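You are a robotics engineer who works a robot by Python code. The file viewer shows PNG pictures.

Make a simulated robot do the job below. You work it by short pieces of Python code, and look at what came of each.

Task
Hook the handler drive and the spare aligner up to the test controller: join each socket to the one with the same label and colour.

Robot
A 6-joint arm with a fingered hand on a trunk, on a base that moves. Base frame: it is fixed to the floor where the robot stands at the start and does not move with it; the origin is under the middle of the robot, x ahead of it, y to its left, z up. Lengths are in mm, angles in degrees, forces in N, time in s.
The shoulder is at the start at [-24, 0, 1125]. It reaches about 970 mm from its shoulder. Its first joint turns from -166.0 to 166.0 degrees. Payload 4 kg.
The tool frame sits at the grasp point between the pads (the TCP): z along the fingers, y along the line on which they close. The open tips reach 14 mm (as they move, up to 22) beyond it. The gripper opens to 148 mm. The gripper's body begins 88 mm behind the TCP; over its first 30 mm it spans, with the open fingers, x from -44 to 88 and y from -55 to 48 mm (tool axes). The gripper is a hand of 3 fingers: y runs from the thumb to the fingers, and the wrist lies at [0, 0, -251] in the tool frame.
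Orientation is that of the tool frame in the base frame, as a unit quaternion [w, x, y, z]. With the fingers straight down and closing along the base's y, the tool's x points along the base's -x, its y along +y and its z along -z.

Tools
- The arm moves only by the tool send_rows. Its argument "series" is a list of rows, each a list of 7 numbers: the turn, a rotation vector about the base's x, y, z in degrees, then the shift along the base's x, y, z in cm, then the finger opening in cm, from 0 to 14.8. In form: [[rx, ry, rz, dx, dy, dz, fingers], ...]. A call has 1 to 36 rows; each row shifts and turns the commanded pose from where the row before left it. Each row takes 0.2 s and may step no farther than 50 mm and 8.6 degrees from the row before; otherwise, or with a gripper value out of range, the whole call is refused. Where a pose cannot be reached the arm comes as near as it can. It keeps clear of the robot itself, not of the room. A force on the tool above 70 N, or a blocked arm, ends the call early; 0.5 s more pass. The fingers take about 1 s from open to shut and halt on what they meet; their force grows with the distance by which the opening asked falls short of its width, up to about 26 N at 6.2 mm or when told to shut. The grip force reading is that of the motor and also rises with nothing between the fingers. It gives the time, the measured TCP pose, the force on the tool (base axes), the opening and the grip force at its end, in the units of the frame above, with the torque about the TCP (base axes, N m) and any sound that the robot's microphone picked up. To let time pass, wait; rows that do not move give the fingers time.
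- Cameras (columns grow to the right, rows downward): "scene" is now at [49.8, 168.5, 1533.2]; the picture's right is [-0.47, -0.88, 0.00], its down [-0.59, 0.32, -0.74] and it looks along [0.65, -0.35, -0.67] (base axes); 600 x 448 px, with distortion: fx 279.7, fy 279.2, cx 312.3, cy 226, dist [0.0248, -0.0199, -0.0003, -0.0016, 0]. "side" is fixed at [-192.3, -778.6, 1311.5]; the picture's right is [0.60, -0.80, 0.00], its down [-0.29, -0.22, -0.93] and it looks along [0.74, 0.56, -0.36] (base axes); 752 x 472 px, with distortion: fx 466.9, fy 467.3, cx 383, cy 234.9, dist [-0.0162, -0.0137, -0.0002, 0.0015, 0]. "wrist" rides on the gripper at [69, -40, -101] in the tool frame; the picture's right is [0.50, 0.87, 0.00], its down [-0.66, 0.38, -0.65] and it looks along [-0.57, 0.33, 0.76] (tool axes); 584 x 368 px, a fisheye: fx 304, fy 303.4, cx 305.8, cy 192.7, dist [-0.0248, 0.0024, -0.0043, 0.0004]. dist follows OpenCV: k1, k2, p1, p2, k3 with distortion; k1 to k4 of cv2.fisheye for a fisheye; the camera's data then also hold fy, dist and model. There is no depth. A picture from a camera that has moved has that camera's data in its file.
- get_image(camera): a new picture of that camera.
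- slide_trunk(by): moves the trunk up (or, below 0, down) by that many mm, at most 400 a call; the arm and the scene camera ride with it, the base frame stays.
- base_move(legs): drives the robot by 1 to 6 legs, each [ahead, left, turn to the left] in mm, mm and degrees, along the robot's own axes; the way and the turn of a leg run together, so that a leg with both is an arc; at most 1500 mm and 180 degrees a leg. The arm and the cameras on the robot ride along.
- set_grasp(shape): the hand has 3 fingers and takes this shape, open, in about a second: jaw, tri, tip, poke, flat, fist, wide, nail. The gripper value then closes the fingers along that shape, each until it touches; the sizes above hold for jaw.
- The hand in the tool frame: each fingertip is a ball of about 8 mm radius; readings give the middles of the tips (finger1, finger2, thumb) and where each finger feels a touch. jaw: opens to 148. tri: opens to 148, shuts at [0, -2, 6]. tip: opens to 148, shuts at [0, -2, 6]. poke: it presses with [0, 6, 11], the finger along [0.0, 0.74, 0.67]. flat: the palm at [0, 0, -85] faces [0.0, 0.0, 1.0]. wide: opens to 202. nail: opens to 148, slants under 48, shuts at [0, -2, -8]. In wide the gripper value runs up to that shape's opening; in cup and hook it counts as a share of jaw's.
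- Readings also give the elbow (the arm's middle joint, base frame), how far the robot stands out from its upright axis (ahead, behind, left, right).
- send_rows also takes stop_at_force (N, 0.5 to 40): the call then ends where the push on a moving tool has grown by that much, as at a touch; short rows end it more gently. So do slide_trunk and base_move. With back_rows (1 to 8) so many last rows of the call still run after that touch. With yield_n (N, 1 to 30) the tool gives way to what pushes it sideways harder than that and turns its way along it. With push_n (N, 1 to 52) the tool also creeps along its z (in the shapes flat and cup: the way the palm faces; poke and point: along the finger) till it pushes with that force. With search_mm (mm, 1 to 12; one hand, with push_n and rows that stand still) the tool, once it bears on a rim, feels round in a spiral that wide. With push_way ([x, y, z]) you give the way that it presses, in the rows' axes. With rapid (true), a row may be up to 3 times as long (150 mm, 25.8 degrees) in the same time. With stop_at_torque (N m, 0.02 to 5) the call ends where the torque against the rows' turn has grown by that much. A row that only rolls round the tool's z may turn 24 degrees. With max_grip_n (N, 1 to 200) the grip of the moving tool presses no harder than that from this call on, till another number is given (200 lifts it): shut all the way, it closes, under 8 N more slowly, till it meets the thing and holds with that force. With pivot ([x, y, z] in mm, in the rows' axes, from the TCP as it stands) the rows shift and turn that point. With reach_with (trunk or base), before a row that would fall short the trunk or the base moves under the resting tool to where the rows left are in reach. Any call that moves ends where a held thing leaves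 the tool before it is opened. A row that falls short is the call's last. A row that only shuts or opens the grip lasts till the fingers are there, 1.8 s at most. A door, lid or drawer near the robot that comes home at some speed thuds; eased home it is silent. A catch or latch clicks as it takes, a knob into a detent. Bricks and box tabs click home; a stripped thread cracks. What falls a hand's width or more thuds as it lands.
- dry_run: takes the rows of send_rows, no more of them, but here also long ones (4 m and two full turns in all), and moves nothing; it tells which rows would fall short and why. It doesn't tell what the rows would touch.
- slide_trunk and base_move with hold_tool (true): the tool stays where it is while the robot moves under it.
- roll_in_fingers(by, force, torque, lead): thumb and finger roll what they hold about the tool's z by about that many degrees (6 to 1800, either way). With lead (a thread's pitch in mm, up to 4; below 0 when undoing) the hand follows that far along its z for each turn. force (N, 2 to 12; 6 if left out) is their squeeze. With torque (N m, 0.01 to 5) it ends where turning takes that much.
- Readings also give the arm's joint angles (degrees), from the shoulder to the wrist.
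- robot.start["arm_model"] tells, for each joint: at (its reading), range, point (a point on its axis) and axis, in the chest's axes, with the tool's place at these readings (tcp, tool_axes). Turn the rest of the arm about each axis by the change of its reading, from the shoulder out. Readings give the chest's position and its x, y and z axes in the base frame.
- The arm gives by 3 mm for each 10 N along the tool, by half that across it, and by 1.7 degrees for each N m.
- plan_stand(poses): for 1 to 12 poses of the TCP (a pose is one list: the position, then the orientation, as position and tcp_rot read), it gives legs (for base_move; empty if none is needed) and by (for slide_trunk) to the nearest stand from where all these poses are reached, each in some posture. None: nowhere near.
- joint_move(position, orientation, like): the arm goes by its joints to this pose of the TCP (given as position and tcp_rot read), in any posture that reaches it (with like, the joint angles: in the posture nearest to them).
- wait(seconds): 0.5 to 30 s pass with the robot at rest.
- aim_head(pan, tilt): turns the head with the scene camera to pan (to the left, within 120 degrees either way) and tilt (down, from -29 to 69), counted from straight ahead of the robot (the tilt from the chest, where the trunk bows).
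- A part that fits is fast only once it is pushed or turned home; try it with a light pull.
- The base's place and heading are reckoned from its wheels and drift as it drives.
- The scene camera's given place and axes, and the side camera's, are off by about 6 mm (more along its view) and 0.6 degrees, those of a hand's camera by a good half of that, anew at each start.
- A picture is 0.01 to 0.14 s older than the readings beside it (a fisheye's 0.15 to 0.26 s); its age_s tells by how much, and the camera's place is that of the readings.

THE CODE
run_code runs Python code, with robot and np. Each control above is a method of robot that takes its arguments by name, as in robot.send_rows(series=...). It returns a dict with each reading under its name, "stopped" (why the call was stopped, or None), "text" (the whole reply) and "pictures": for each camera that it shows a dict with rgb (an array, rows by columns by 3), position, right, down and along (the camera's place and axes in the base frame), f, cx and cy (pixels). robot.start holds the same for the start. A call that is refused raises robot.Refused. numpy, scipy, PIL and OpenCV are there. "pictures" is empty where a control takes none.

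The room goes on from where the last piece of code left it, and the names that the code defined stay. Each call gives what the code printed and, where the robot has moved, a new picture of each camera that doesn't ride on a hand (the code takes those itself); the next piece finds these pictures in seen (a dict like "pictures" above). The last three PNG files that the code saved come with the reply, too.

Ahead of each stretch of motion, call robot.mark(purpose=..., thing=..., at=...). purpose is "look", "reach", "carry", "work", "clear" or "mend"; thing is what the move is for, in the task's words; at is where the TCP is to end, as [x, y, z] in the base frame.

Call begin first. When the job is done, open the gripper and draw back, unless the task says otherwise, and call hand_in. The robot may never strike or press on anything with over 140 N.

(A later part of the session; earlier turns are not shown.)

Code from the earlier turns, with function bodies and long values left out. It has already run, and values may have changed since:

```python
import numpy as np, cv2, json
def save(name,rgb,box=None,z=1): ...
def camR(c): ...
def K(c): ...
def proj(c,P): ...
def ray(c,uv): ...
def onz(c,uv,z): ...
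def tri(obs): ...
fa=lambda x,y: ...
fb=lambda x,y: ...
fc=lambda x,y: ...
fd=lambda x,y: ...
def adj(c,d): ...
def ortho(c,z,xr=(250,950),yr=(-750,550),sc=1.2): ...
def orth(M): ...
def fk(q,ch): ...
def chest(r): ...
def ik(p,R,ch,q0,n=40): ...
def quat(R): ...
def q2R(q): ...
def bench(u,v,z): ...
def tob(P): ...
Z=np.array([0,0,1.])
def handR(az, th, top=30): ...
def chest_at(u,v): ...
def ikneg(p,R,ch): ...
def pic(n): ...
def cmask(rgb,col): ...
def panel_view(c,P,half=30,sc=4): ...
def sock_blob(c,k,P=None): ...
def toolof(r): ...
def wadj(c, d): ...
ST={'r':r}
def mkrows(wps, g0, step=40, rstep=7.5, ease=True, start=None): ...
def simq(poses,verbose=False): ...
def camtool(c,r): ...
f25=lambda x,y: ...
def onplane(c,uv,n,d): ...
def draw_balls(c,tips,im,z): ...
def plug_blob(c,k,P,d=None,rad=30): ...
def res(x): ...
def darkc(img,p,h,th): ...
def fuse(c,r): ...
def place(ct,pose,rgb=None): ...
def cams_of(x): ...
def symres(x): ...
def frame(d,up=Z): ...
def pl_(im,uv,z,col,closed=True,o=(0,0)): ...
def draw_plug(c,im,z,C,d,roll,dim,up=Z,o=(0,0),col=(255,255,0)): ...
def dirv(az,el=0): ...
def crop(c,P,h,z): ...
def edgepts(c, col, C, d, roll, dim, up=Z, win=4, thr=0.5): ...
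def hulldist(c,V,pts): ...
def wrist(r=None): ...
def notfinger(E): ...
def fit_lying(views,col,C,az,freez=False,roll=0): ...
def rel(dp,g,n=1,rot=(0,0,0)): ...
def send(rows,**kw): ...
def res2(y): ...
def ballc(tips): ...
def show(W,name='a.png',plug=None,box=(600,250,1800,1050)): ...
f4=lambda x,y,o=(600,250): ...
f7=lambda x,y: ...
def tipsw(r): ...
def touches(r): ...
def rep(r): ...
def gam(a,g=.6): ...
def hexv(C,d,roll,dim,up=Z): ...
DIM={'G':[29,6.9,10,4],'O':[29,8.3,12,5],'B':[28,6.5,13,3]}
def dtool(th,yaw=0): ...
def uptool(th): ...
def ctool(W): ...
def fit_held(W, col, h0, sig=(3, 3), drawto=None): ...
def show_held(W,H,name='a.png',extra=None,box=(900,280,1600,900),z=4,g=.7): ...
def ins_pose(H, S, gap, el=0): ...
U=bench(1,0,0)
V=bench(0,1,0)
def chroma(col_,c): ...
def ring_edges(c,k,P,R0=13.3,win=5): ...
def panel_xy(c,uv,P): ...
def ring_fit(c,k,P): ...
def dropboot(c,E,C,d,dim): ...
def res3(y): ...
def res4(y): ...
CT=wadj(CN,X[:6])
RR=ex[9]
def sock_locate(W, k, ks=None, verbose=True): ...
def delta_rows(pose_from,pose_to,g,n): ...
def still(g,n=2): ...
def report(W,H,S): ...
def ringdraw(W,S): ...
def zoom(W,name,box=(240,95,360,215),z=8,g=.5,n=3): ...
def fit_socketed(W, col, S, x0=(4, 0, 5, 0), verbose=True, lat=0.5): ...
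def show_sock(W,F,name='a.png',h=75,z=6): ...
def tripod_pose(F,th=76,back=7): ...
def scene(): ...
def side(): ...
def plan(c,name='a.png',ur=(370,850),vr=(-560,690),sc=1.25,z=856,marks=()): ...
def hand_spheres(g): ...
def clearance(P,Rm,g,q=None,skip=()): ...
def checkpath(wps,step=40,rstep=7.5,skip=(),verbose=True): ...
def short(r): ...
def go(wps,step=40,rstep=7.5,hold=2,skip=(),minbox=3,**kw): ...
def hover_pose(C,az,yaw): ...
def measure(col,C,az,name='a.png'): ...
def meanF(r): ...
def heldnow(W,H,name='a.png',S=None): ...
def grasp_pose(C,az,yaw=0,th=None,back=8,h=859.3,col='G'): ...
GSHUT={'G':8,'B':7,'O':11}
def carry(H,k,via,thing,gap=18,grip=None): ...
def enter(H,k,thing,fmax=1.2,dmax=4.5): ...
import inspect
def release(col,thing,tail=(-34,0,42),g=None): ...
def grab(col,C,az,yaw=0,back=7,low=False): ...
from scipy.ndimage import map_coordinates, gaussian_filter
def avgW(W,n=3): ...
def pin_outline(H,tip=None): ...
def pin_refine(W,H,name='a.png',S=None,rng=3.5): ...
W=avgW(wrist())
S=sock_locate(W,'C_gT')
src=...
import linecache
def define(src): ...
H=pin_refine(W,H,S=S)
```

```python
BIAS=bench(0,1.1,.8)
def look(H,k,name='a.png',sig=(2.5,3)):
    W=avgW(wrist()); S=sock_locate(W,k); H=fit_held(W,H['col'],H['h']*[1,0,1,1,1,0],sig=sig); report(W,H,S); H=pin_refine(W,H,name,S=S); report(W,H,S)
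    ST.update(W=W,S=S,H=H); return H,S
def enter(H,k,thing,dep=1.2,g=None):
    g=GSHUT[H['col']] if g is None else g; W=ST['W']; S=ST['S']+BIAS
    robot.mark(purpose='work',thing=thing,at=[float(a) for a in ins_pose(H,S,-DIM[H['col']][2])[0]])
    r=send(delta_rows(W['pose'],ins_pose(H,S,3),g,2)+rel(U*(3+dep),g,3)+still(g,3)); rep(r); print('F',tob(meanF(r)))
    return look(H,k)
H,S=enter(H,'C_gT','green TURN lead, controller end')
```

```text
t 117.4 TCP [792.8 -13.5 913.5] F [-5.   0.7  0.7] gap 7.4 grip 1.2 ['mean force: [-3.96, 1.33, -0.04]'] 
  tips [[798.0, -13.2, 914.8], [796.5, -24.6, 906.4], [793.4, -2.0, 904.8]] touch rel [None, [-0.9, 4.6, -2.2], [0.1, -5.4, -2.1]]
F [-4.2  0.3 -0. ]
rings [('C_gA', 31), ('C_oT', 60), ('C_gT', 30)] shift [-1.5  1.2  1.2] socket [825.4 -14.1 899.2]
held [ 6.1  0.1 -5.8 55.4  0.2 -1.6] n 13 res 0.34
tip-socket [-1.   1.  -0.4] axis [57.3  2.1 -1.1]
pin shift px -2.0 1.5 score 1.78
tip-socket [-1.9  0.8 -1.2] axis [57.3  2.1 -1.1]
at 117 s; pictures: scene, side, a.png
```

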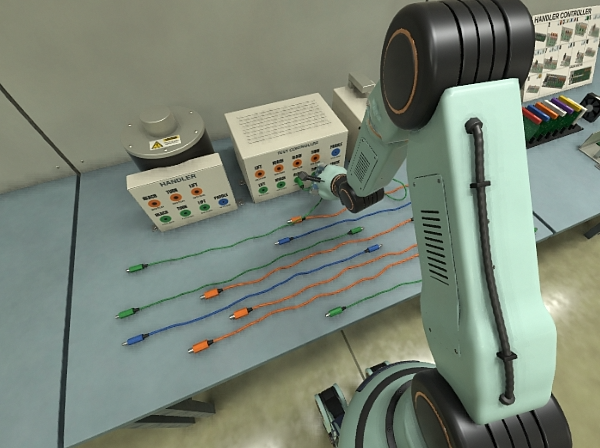

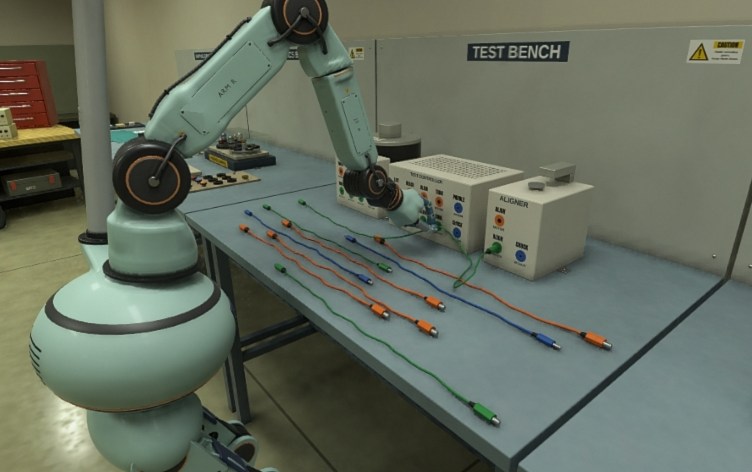

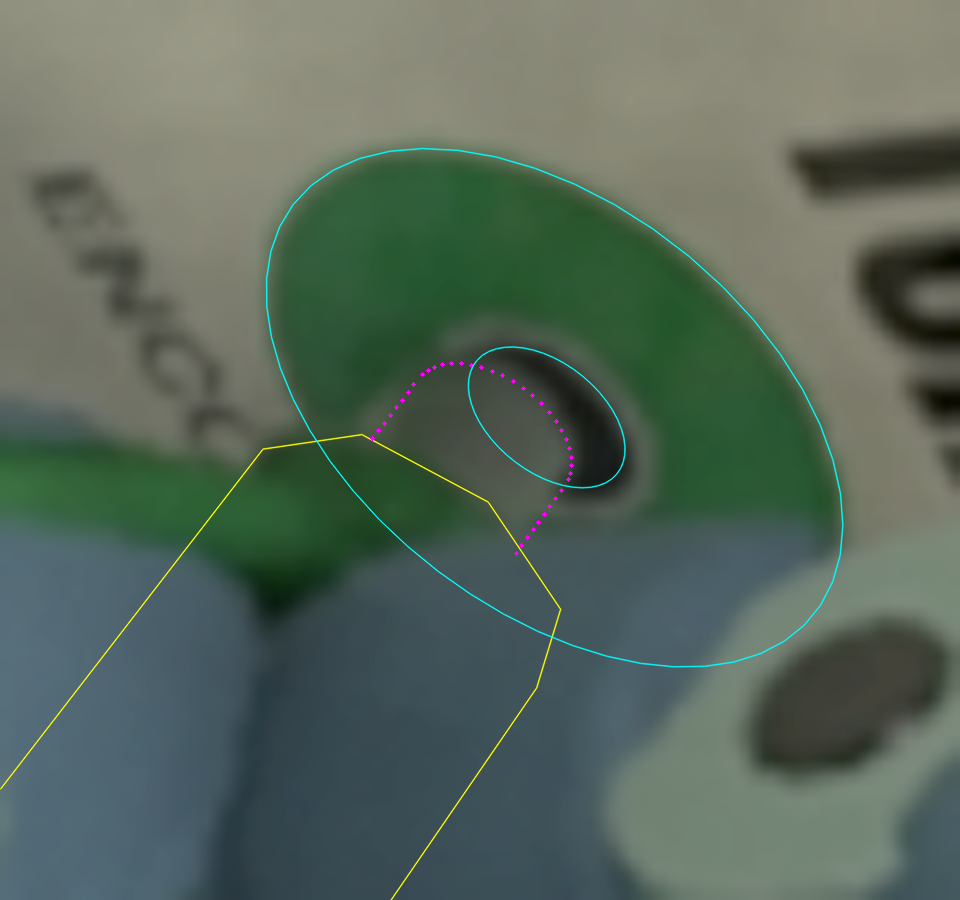

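```python
W=ST['W']; save('c.png',W['rgb'],None,2); zoom(W,'b.png',(220,100,380,230),6,.55); print(ST['r']['text'])
a=np.mean([pic('side')['rgb'] for _ in range(4)],0); save('a.png',gam(a,.7),(380,180,500,270),8)
```

```text
time: 117.4
position: [766.4, -203.3, 913.5]
tcp_rot: [0.167, 0.878, 0.141, 0.425]
contact_force: [-4.7, 1.9, 0.7]
mean force: [-3.96, 1.33, -0.04]
torque: [0.03, 0.03, -0.02]
finger_gap: 7.4
grasp_force: 1.2
shape: tip
fingertips: [[3.6, 1.9, 3.5], [-9.0, 7.7, 6.9], [0.2, -13.2, 5.8]]
touch: [-, [-8.6, 2.6, 7.5], [-4.0, -9.4, 7.0]]
joint angles: [10.2, 34.1, 0.0, 122.0, -17.1, -38.7, 67.0]
elbow: [449.3, -98.1, 1381.6]
joints allow a turn about the tool's z of: [100.0, -240.0]
trunk travel left (down, up): [-275.0, 42.0]
robot x, y, heading: [218.3, 7.0, -14.2]
stands out: [600.0, 278.0, 353.0, 260.0]
chest position: [164.1, 16.6, 1128.8]
chest axes: [[0.9607, -0.2443, -0.1317], [0.2464, 0.9692, 0.0], [0.1277, -0.0324, 0.9913]]
head pan, tilt: [-22.1, 55.1]
at 117 s; pictures: c.png, b.png, a.png
```

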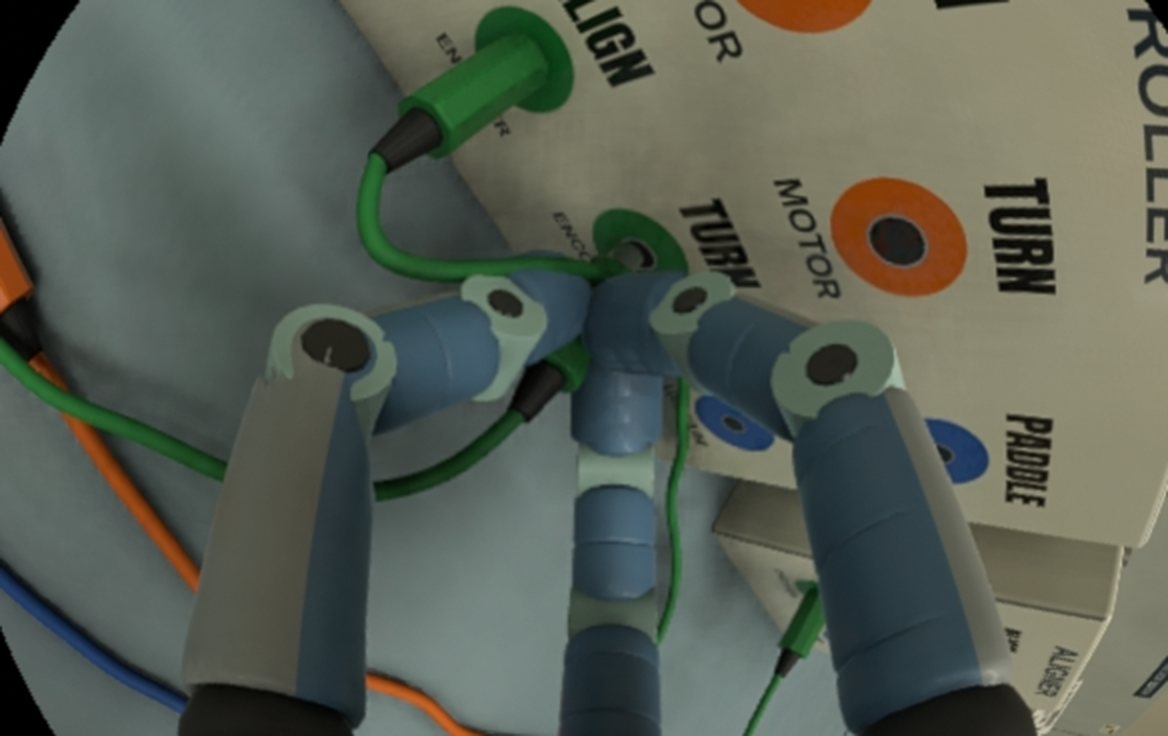

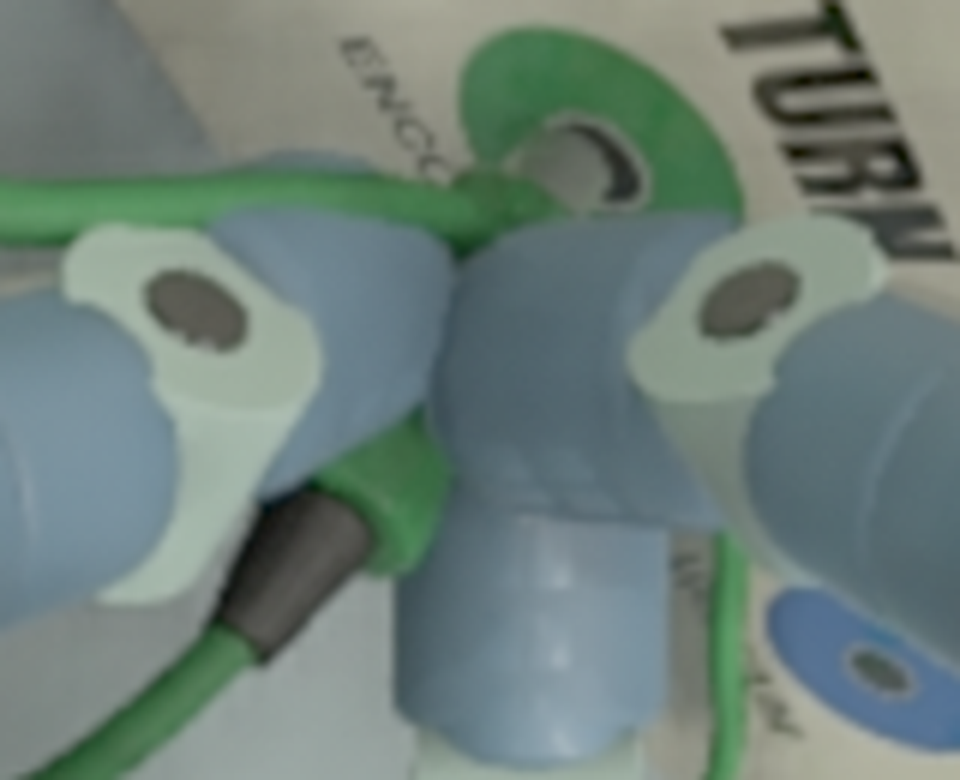

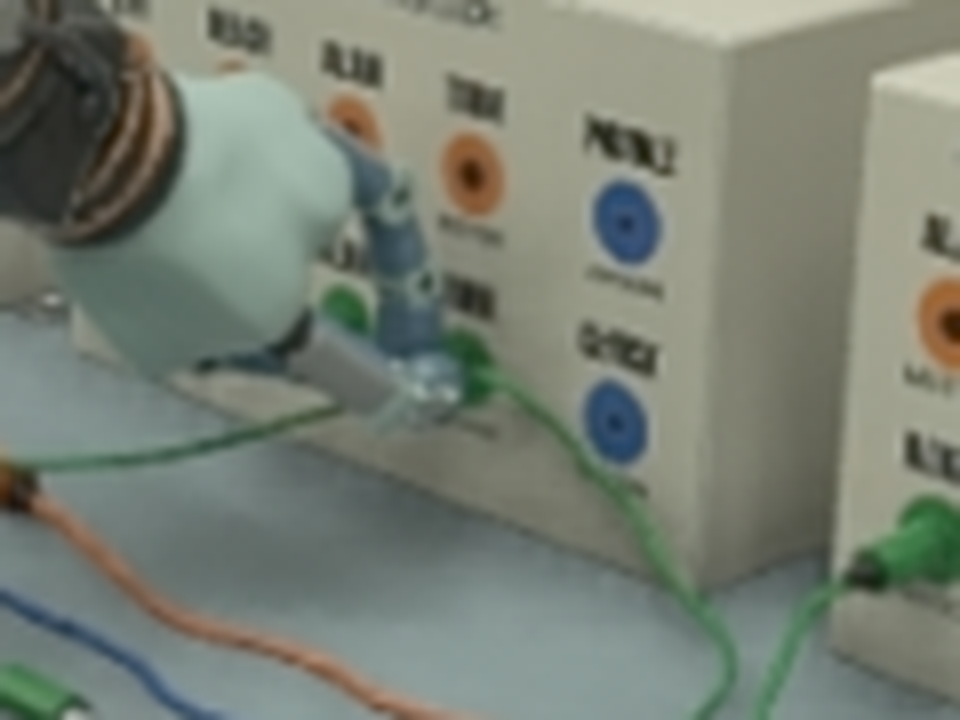

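```python
g=8
r=send(rel(-U*3.0,g,1)+rel(bench(-1.2,.3,2.2),g,1)+still(g,3)); rep(r); print('F',tob(meanF(r)))
H,S=look(H,'C_gT'); zoom(ST['W'],'b.png',(220,100,380,230),6,.55)
```

```text
t 118.5 TCP [790.7 -14.5 915.1] F [ 0.4 -0.4  0.2] gap 8.3 grip 1.2 ['mean force: [-0.39, -0.04, -0.37]'] 
  tips [[799.0, -14.3, 918.8], [792.9, -27.7, 907.1], [791.3, -3.1, 906.4]] touch rel [None, [0.9, 7.0, -2.2], [0.2, -6.2, -2.5]]
F [-0.4 -0.1 -0.4]
rings [('C_gA', 31), ('C_oT', 60), ('C_gT', 27)] shift [-1.   0.7  1.9] socket [825.9 -14.7 900. ]
held [ 8.2  0.2 -8.1 54.8 -1.1  0.6] n 18 res 0.9
tip-socket [-1.4 -0.4 -1.5] axis [57.3  1.  -0.3]
pin shift px -0.75 2.0 score 0.35
tip-socket [-2.2 -1.  -1.8] axis [57.3  1.  -0.3]
at 119 s; pictures: scene, side, a.png, b.png
```

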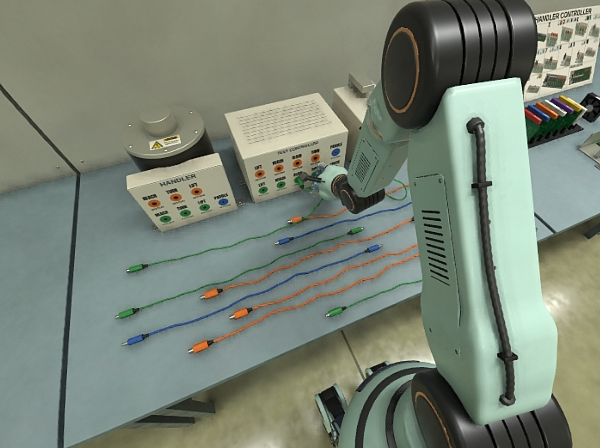

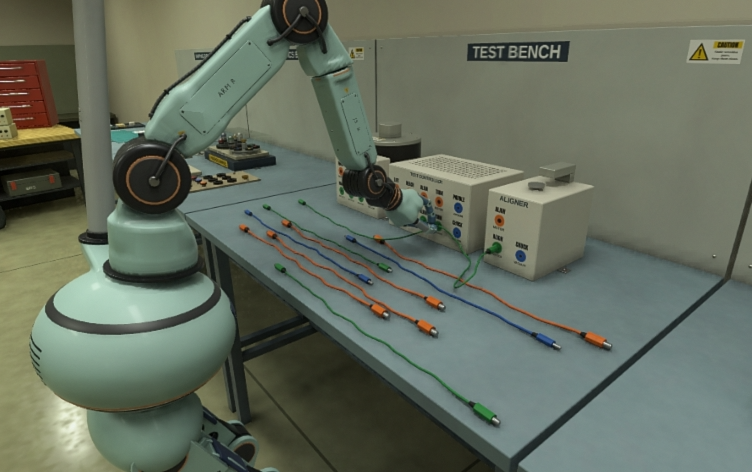

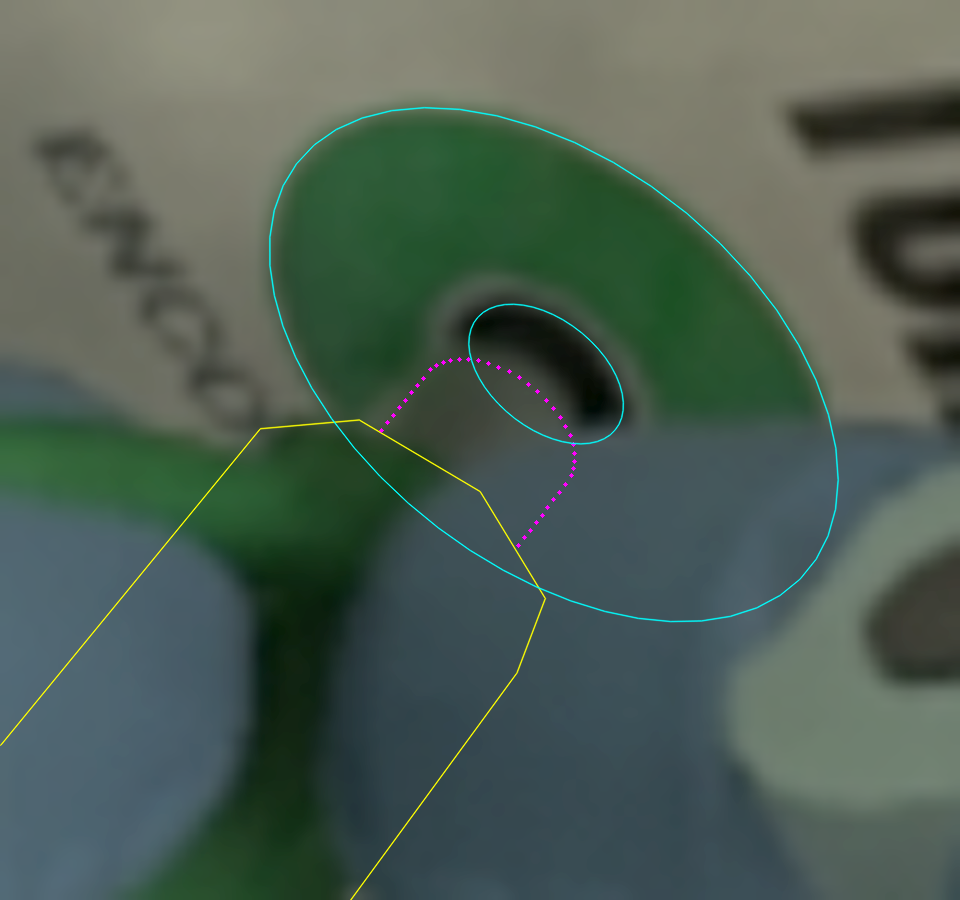

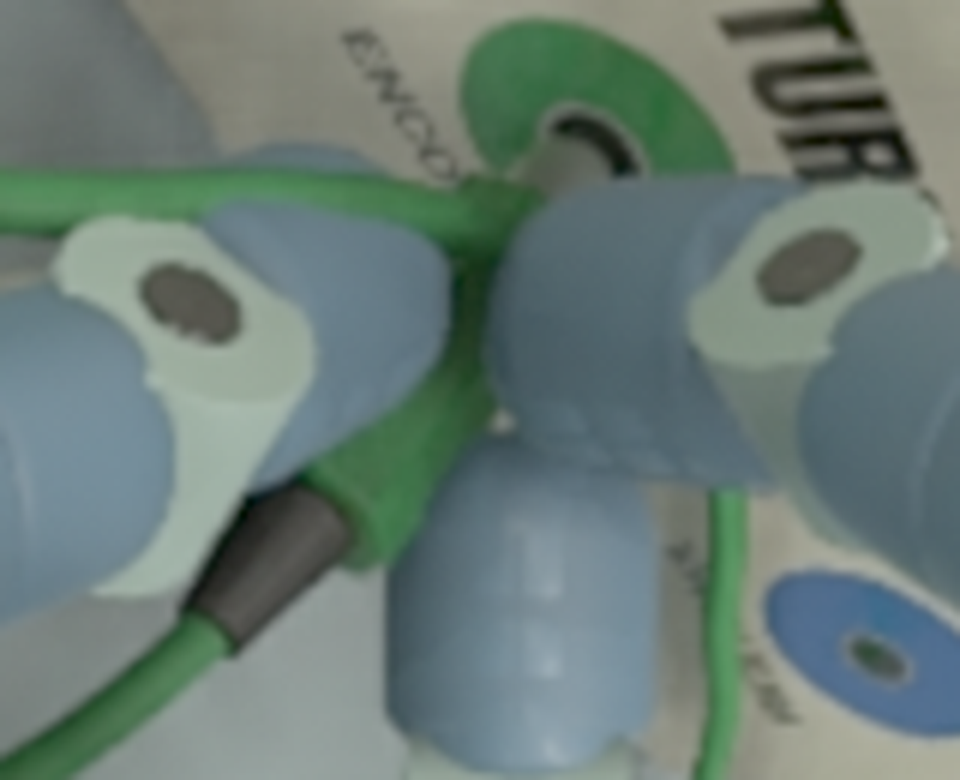

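```python
r=send(rel(bench(1,.5,1.2),g,1)+rel(U*3.5,g,3)+still(g,3)); rep(r); print('F',tob(meanF(r)))
H,S=look(H,'C_gT'); zoom(ST['W'],'b.png',(220,100,380,230),6,.55)
```

```text
t 120.2 TCP [795.1 -12.5 917.2] F [-1.8 -0.5  0.2] gap 8.3 grip 0.8 ['mean force: [-1.85, 0.6, -0.25]'] 
  tips [[803.4, -12.3, 920.9], [796.6, -24.7, 909.7], [795.4, -0.4, 908.2]] touch rel [None, [1.6, 6.6, -3.5], [-0.7, -6.6, -2.3]]
F [-1.9  0.1 -0.2]
rings [('C_gA', 32), ('C_oT', 60), ('C_gT', 21)] shift [-0.8  1.5  1.4] socket [826.1 -13.8 899.5]
held [ 7.9 -0.  -8.6 56.2 -0.6 -8. ] n 9 res 0.29
tip-socket [ 1.   1.2 -0.7] axis [57.3  1.4 -1.7]
pin shift px 1.75 1.75 score 0.07
tip-socket [ 0.9  0.1 -0.2] axis [57.3  1.4 -1.7]
at 120 s; pictures: scene, side, a.png, b.png
```

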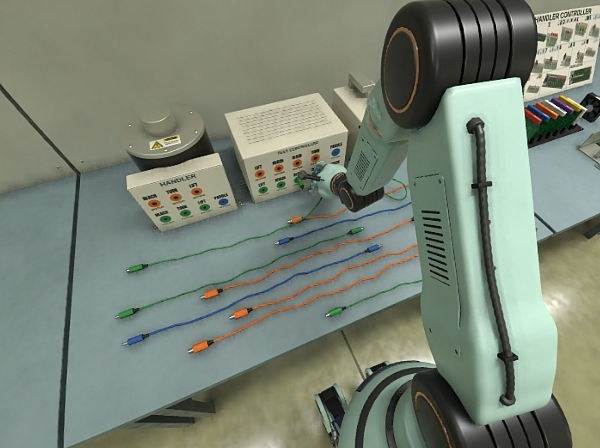

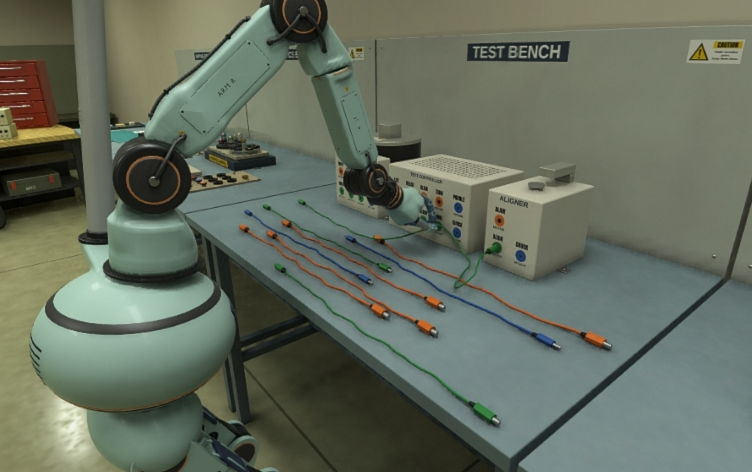

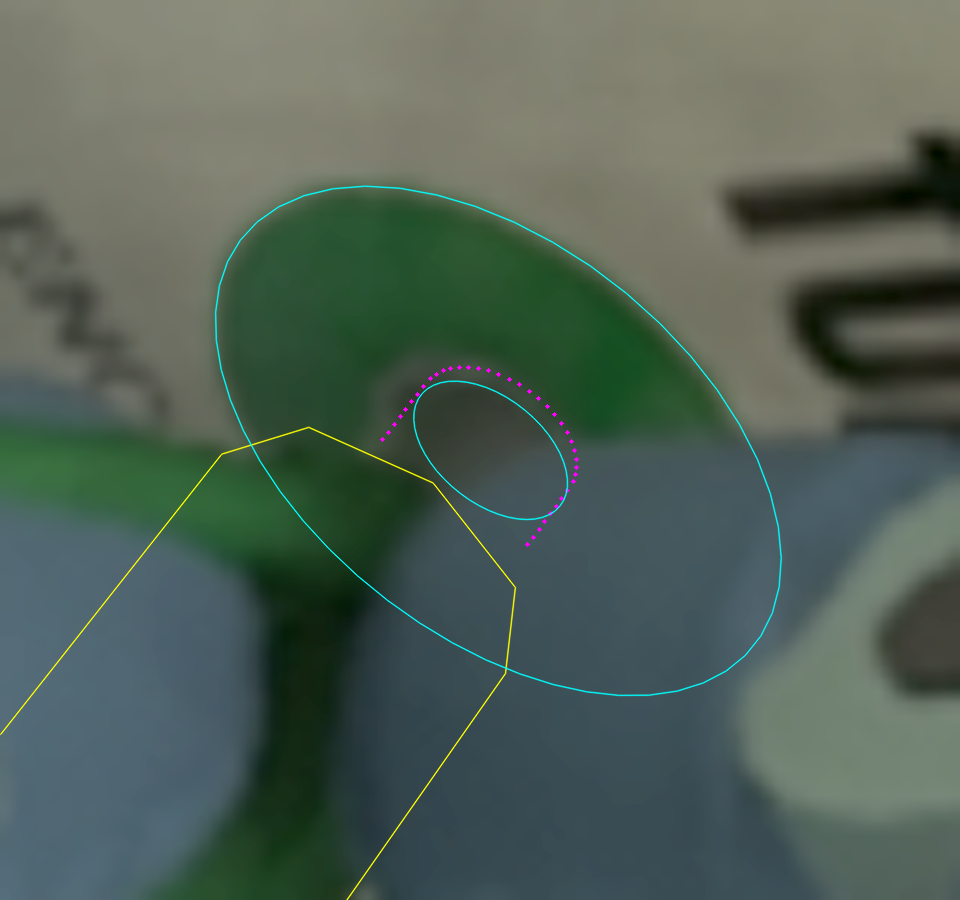

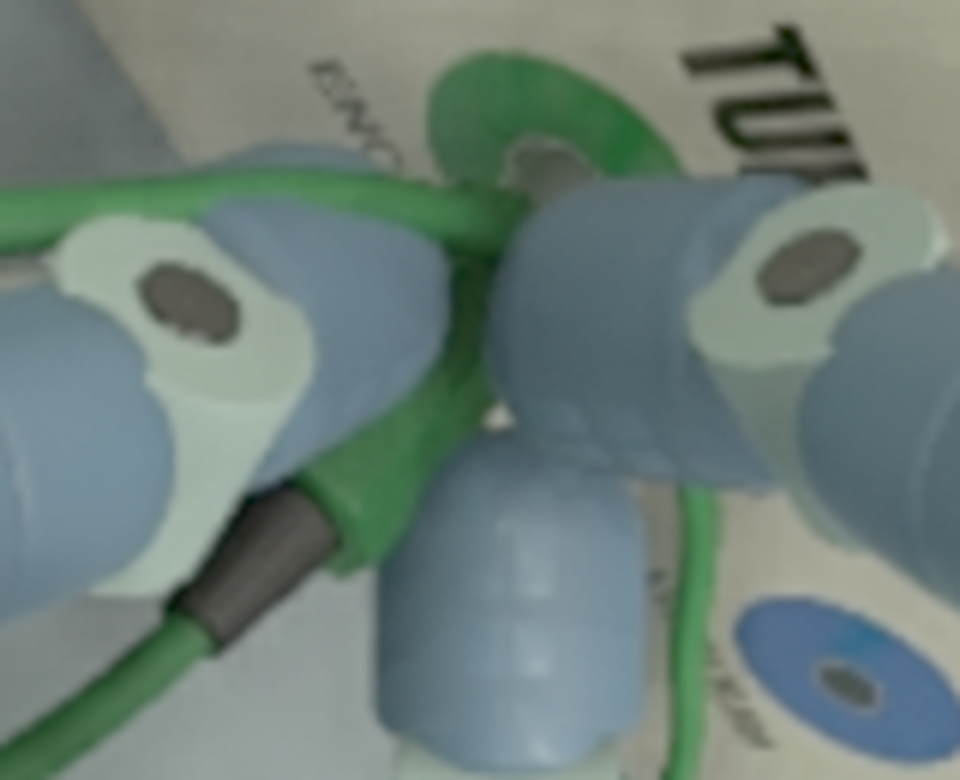

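```python
W=ST['W']; F=fit_socketed(W,'G',S,x0=(2,0,-3,0)); show_sock(W,F,'a.png',h=60,z=8)
print(tob(F['C']-F['d']*8), tipsw(ST['r']))
# hand-picked outline points of the body (rear corners)
for x in [(2,0,0),(2,0,-6),(3,0,-3),(1,0,-3),(2,3,-3)]:
    d=dirv(x[1],x[2]); C=S+d*(x[0]-9.5-14.9); print(x,((proj(W,[C-d*14.9,C-d*26.9,C+d*14.9])-[220,100]+.5)*6).round())
```

```text
depth,yaw,pitch,roll [  0.3  -1.4  -1.4 -20.4   0.3   0.1] n 13 res 0.34
[794.1 -12.8 900.3] [[803.4 -12.3 920.9]
 [796.6 -24.7 909.7]
 [795.4  -0.4 908.2]]
(2, 0, 0) [[302. 505.]
 [205. 627.]
 [516. 241.]]
(2, 0, -6) [[338. 506.]
 [252. 633.]
 [523. 240.]]
(3, 0, -3) [[327. 496.]
 [235. 620.]
 [525. 233.]]
(1, 0, -3) [[312. 516.]
 [220. 641.]
 [513. 249.]]
(2, 3, -3) [[334. 524.]
 [249. 654.]
 [522. 244.]]
at 120 s; pictures: a.png
```

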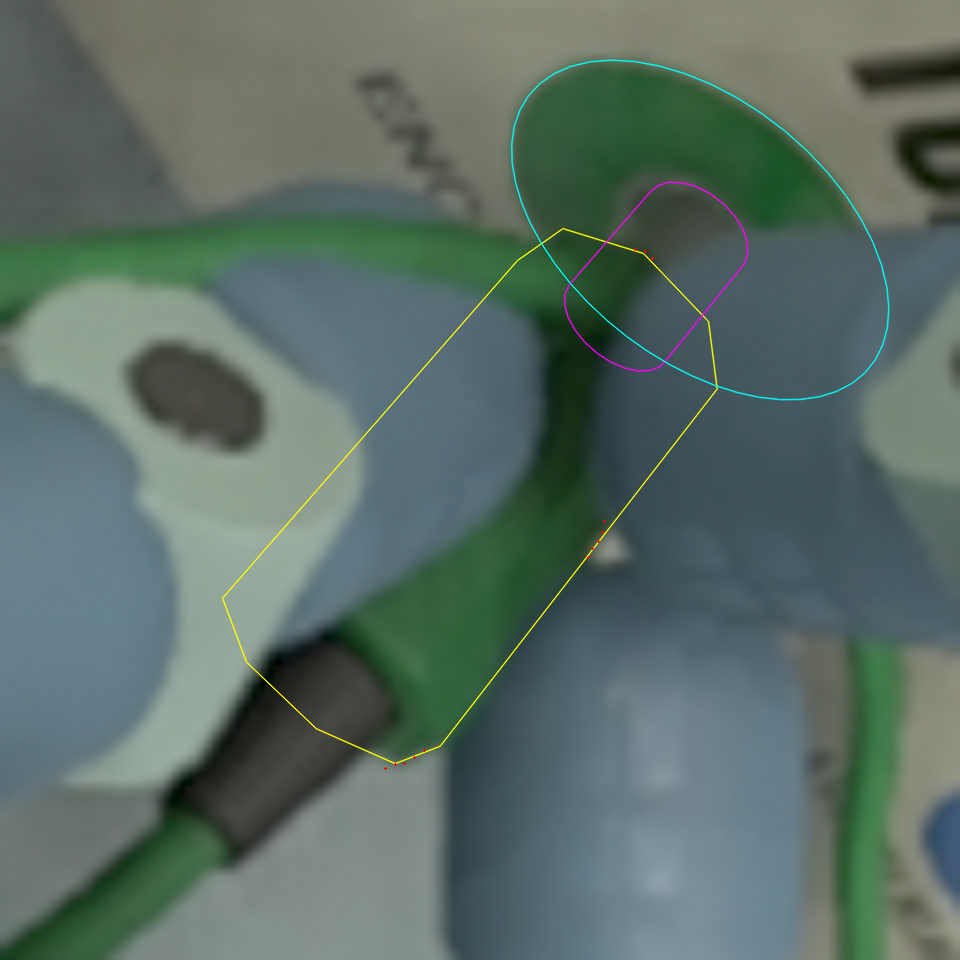

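```python
g=6
r=send(rel(bench(2.5,0,-.5),g,3)+still(g,2),max_grip_n=4); rep(r); print('F',tob(meanF(r)))
W=avgW(wrist()); S=sock_locate(W,'C_gT'); F=fit_socketed(W,'G',S,x0=(2,0,-1,0)); show_sock(W,F,'a.png',h=60,z=8); zoom(W,'b.png',(220,100,380,230),6,.55)
```

```text
t 121.5 TCP [795.2 -12.2 915.4] F [-3.3  0.1 -0.2] gap 6.7 grip 2.9 ['mean force: [-4.35, 1.01, 0.26]'] 
  tips [[801.9, -11.8, 918.0], [796.7, -24.4, 907.9], [796.0, 0.2, 906.0]] touch rel [None, [2.9, 5.2, -5.1], [-0.2, -7.3, -1.6]]
F [-4.5 -0.1  0.3]
rings [('C_gA', 32), ('C_oT', 60), ('C_gT', 21)] shift [-1.2  2.1  1.3] socket [825.7 -13.2 899.4]
depth,yaw,pitch,roll [  0.7   2.9  -3.6 -22.4   3.7  -0. ] n 13 res 0.19
at 122 s; pictures: scene, side, a.png, b.png
```

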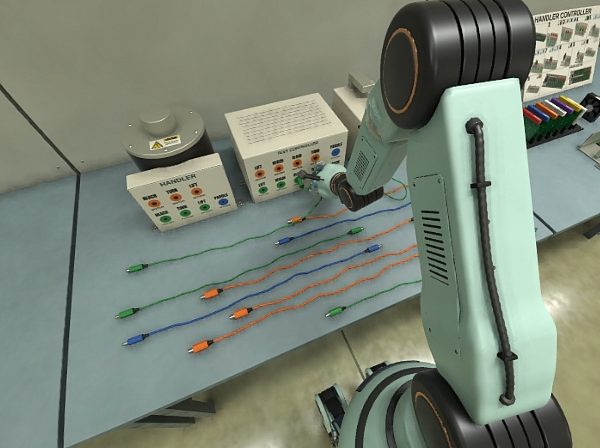

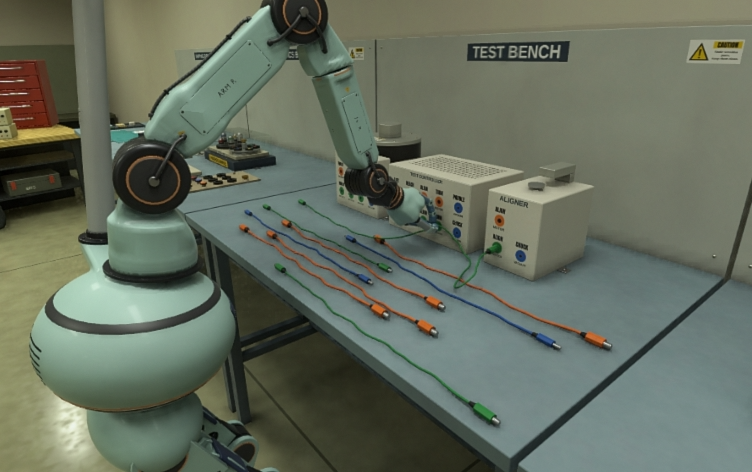

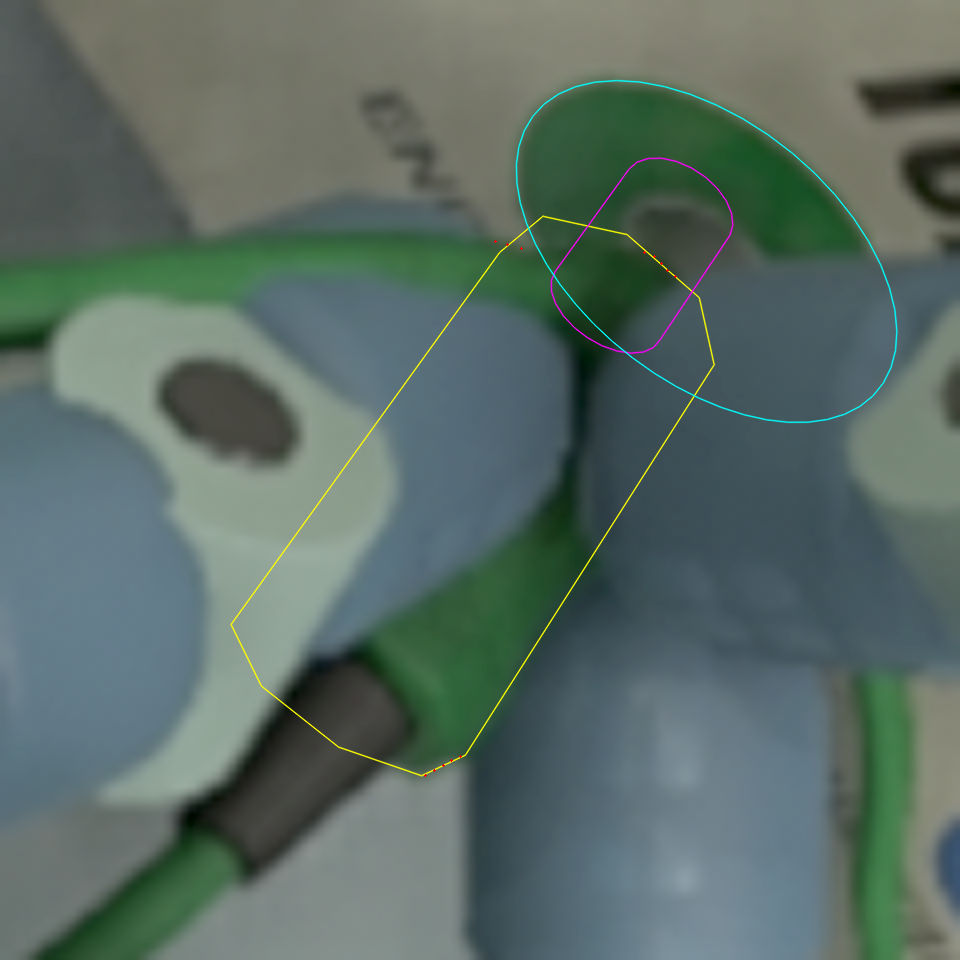

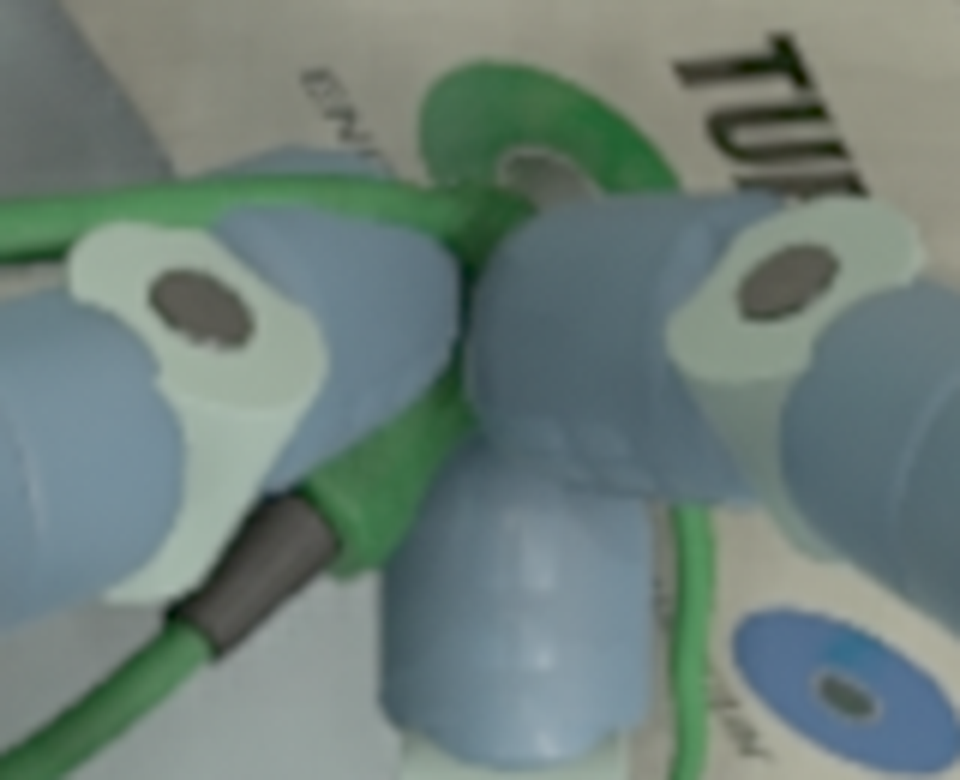

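```python
g=4
r=send(rel(bench(4,0,-.7),g,4)+still(g,2),max_grip_n=6); rep(r); print('F',tob(meanF(r)))
W=avgW(wrist()); zoom(W,'b.png',(220,100,380,230),6,.55)
```

```text
t 122.8 TCP [799.8 -14.4 917. ] F [-3.1 -1.1  2.6] gap 6.7 grip 6.0 ['mean force: [-2.92, 0.14, 1.93]'] 
  tips [[803.8, -14.4, 918.5], [801.5, -24.4, 910.5], [800.5, -6.2, 910.7]] touch rel [None, [4.1, 4.9, -2.1], [3.5, -2.4, -8.4]]
F [-2.9 -0.6  1.9]
at 123 s; pictures: scene, side, b.png
```

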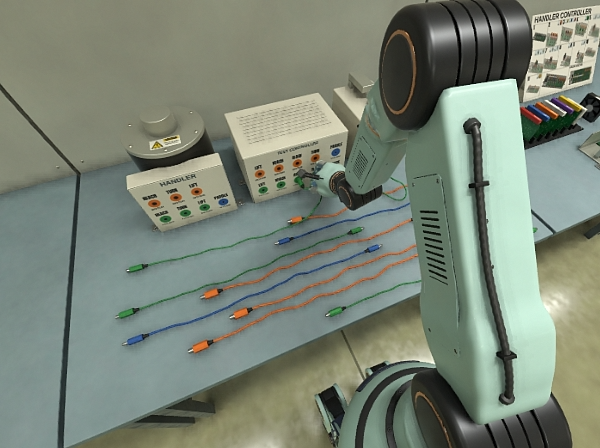

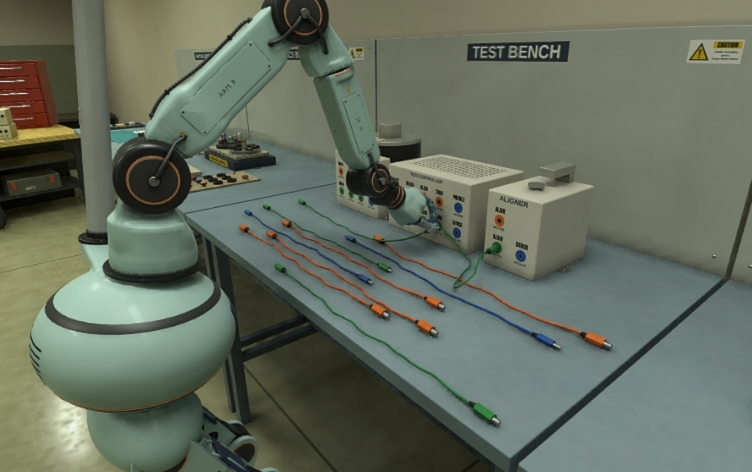

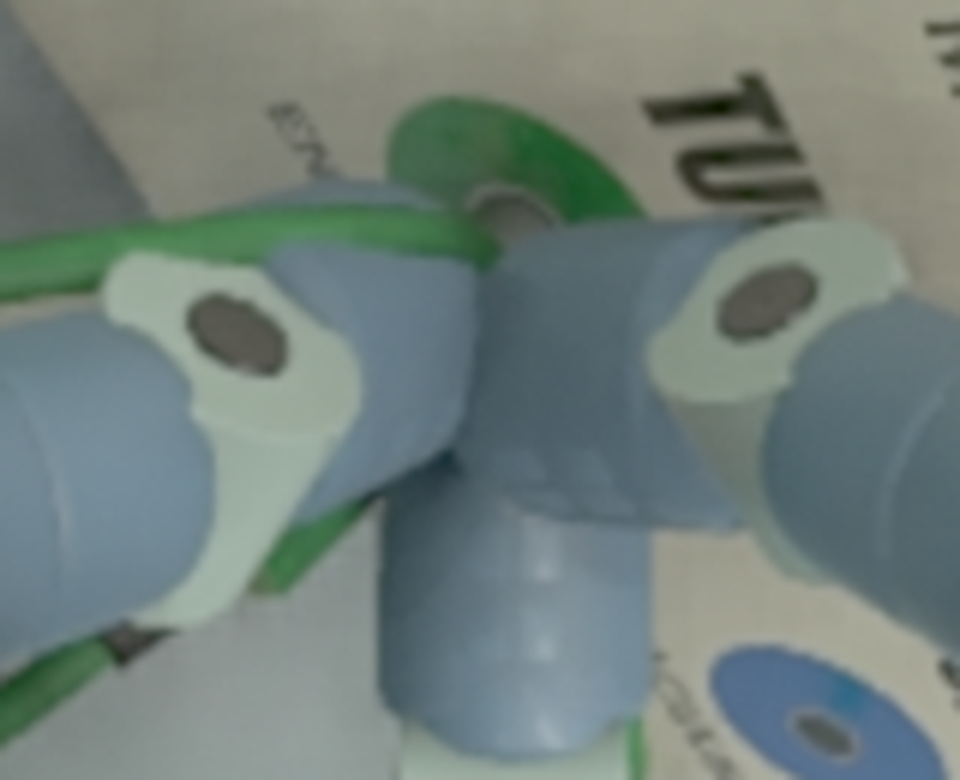

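```python
robot.mark(purpose='mend',thing='green TURN lead, controller end',at=[float(a) for a in bench(797,-14,903)])
r=send(rel(bench(-1.5,0,3.5),4,1)+rel(bench(-6,0,1),30,2)+rel(bench(-6,1,-4),30,2)+still(30,2)); rep(r); print('F',tob(meanF(r)))
W=avgW(wrist()); S=sock_locate(W,'C_gT'); F=fit_socketed(W,'G',S,x0=(3,0,7,0)); show_sock(W,F,'a.png',h=75,z=6); save('c.png',W['rgb'],None,2)
```

```text
t 124.6 TCP [788.5 -14.3 916.4] F [ 0.4 -1.3  0. ] gap 29.1 grip 0.1 ['mean force: [-0.12, -0.43, 0.02]'] 
  tips [[807.1, -13.6, 932.0], [787.7, -35.4, 903.6], [785.5, 5.8, 902.8]] touch rel [None, None, None]
F [-0.  -0.4  0. ]
rings [('C_gA', 26), ('C_oT', 60), ('C_gT', 20)] shift [-0.9  0.6  1.9] socket [826.  -14.7 900. ]
depth,yaw,pitch,roll [ 2.5 -4.4  3.5 13.4  0.1  0.1] n 82 res 0.16
at 125 s; pictures: scene, side, a.png, c.png
```

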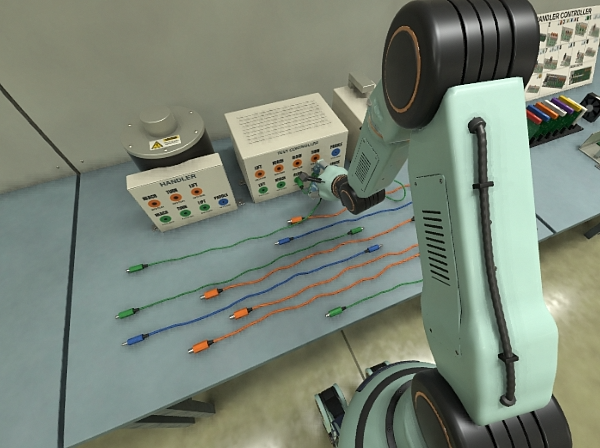

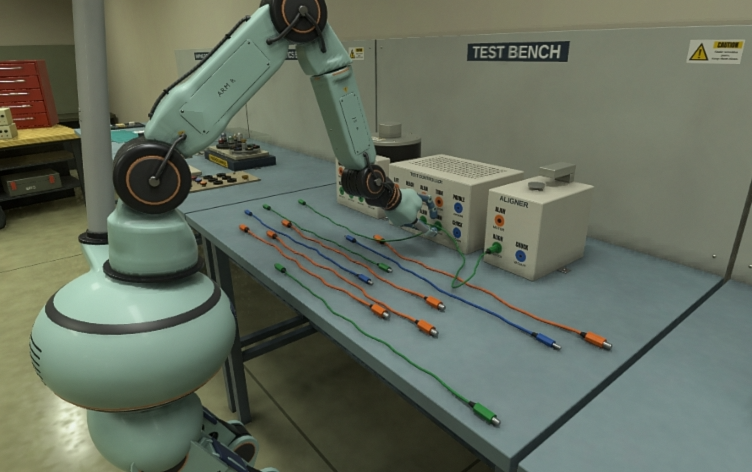

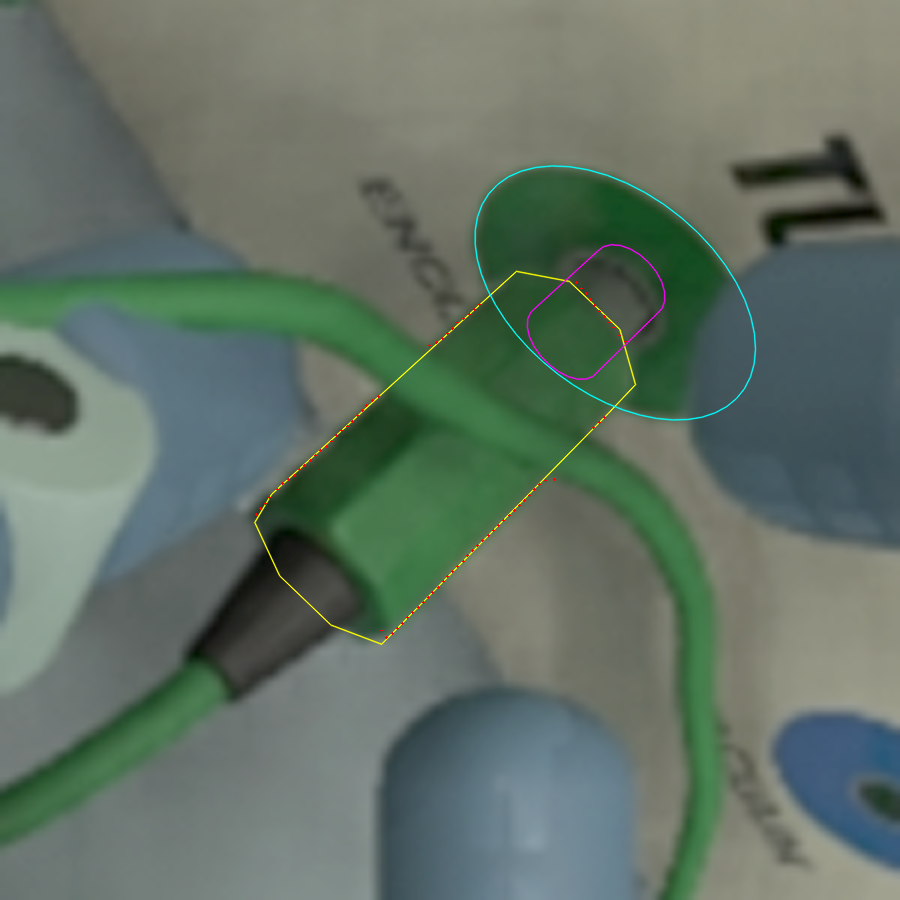

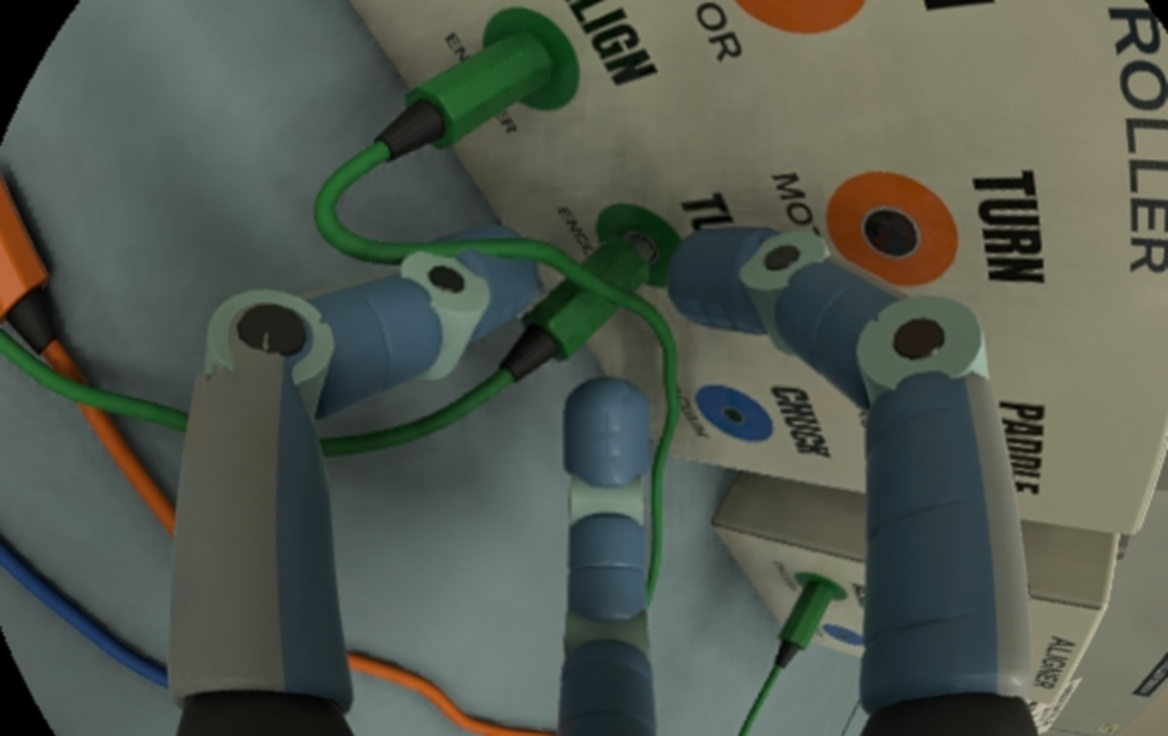

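```python
Pt,Rt=tripod_pose(F,th=76,back=8)
print(tob(Pt), clearance(Pt,Rt,30))
r=send(delta_rows(W['pose'],(Pt,Rt),30,4)+still(30,2)); rep(r)
W=avgW(wrist()); S=sock_locate(W,'C_gT'); F=fit_socketed(W,'G',S,x0=F['x'][:4]); show_sock(W,F,'a.png',h=75,z=6); save('c.png',W['rgb'],None,2)
Pt,Rt=tripod_pose(F,th=76,back=8); print(tob(Pt-W['pose'][0]))
```

```text
[790.5 -12.4 899.8] {'box': (np.float64(15.439519843696303), np.int64(0)), 'table': (np.float64(20.63484613591197), np.int64(16)), 'plug': (np.float64(10.960604614660134), np.int64(23), 'C_gA')}
t 125.9 TCP [790.8 -11.1 900.4] F [-0.4  0.8  0.9] gap 29.9 grip 0.1 ['mean force: [0.17, -0.17, 0.33]'] 
  tips [[802.3, -11.2, 921.7], [794.0, -32.2, 887.8], [793.1, 8.5, 888.5]] touch rel [None, None, None]
rings [('C_gA', 34), ('C_oT', 60), ('C_gT', 25)] shift [-1.3  1.2  2.6] socket [825.6 -14.1 900.7]
depth,yaw,pitch,roll [ 4.5  0.  10.4 14.4 -0.1 -0.1] n 67 res 0.43
[ 2.3 -2.6 -3.1]
at 126 s; pictures: scene, side, a.png, c.png
```

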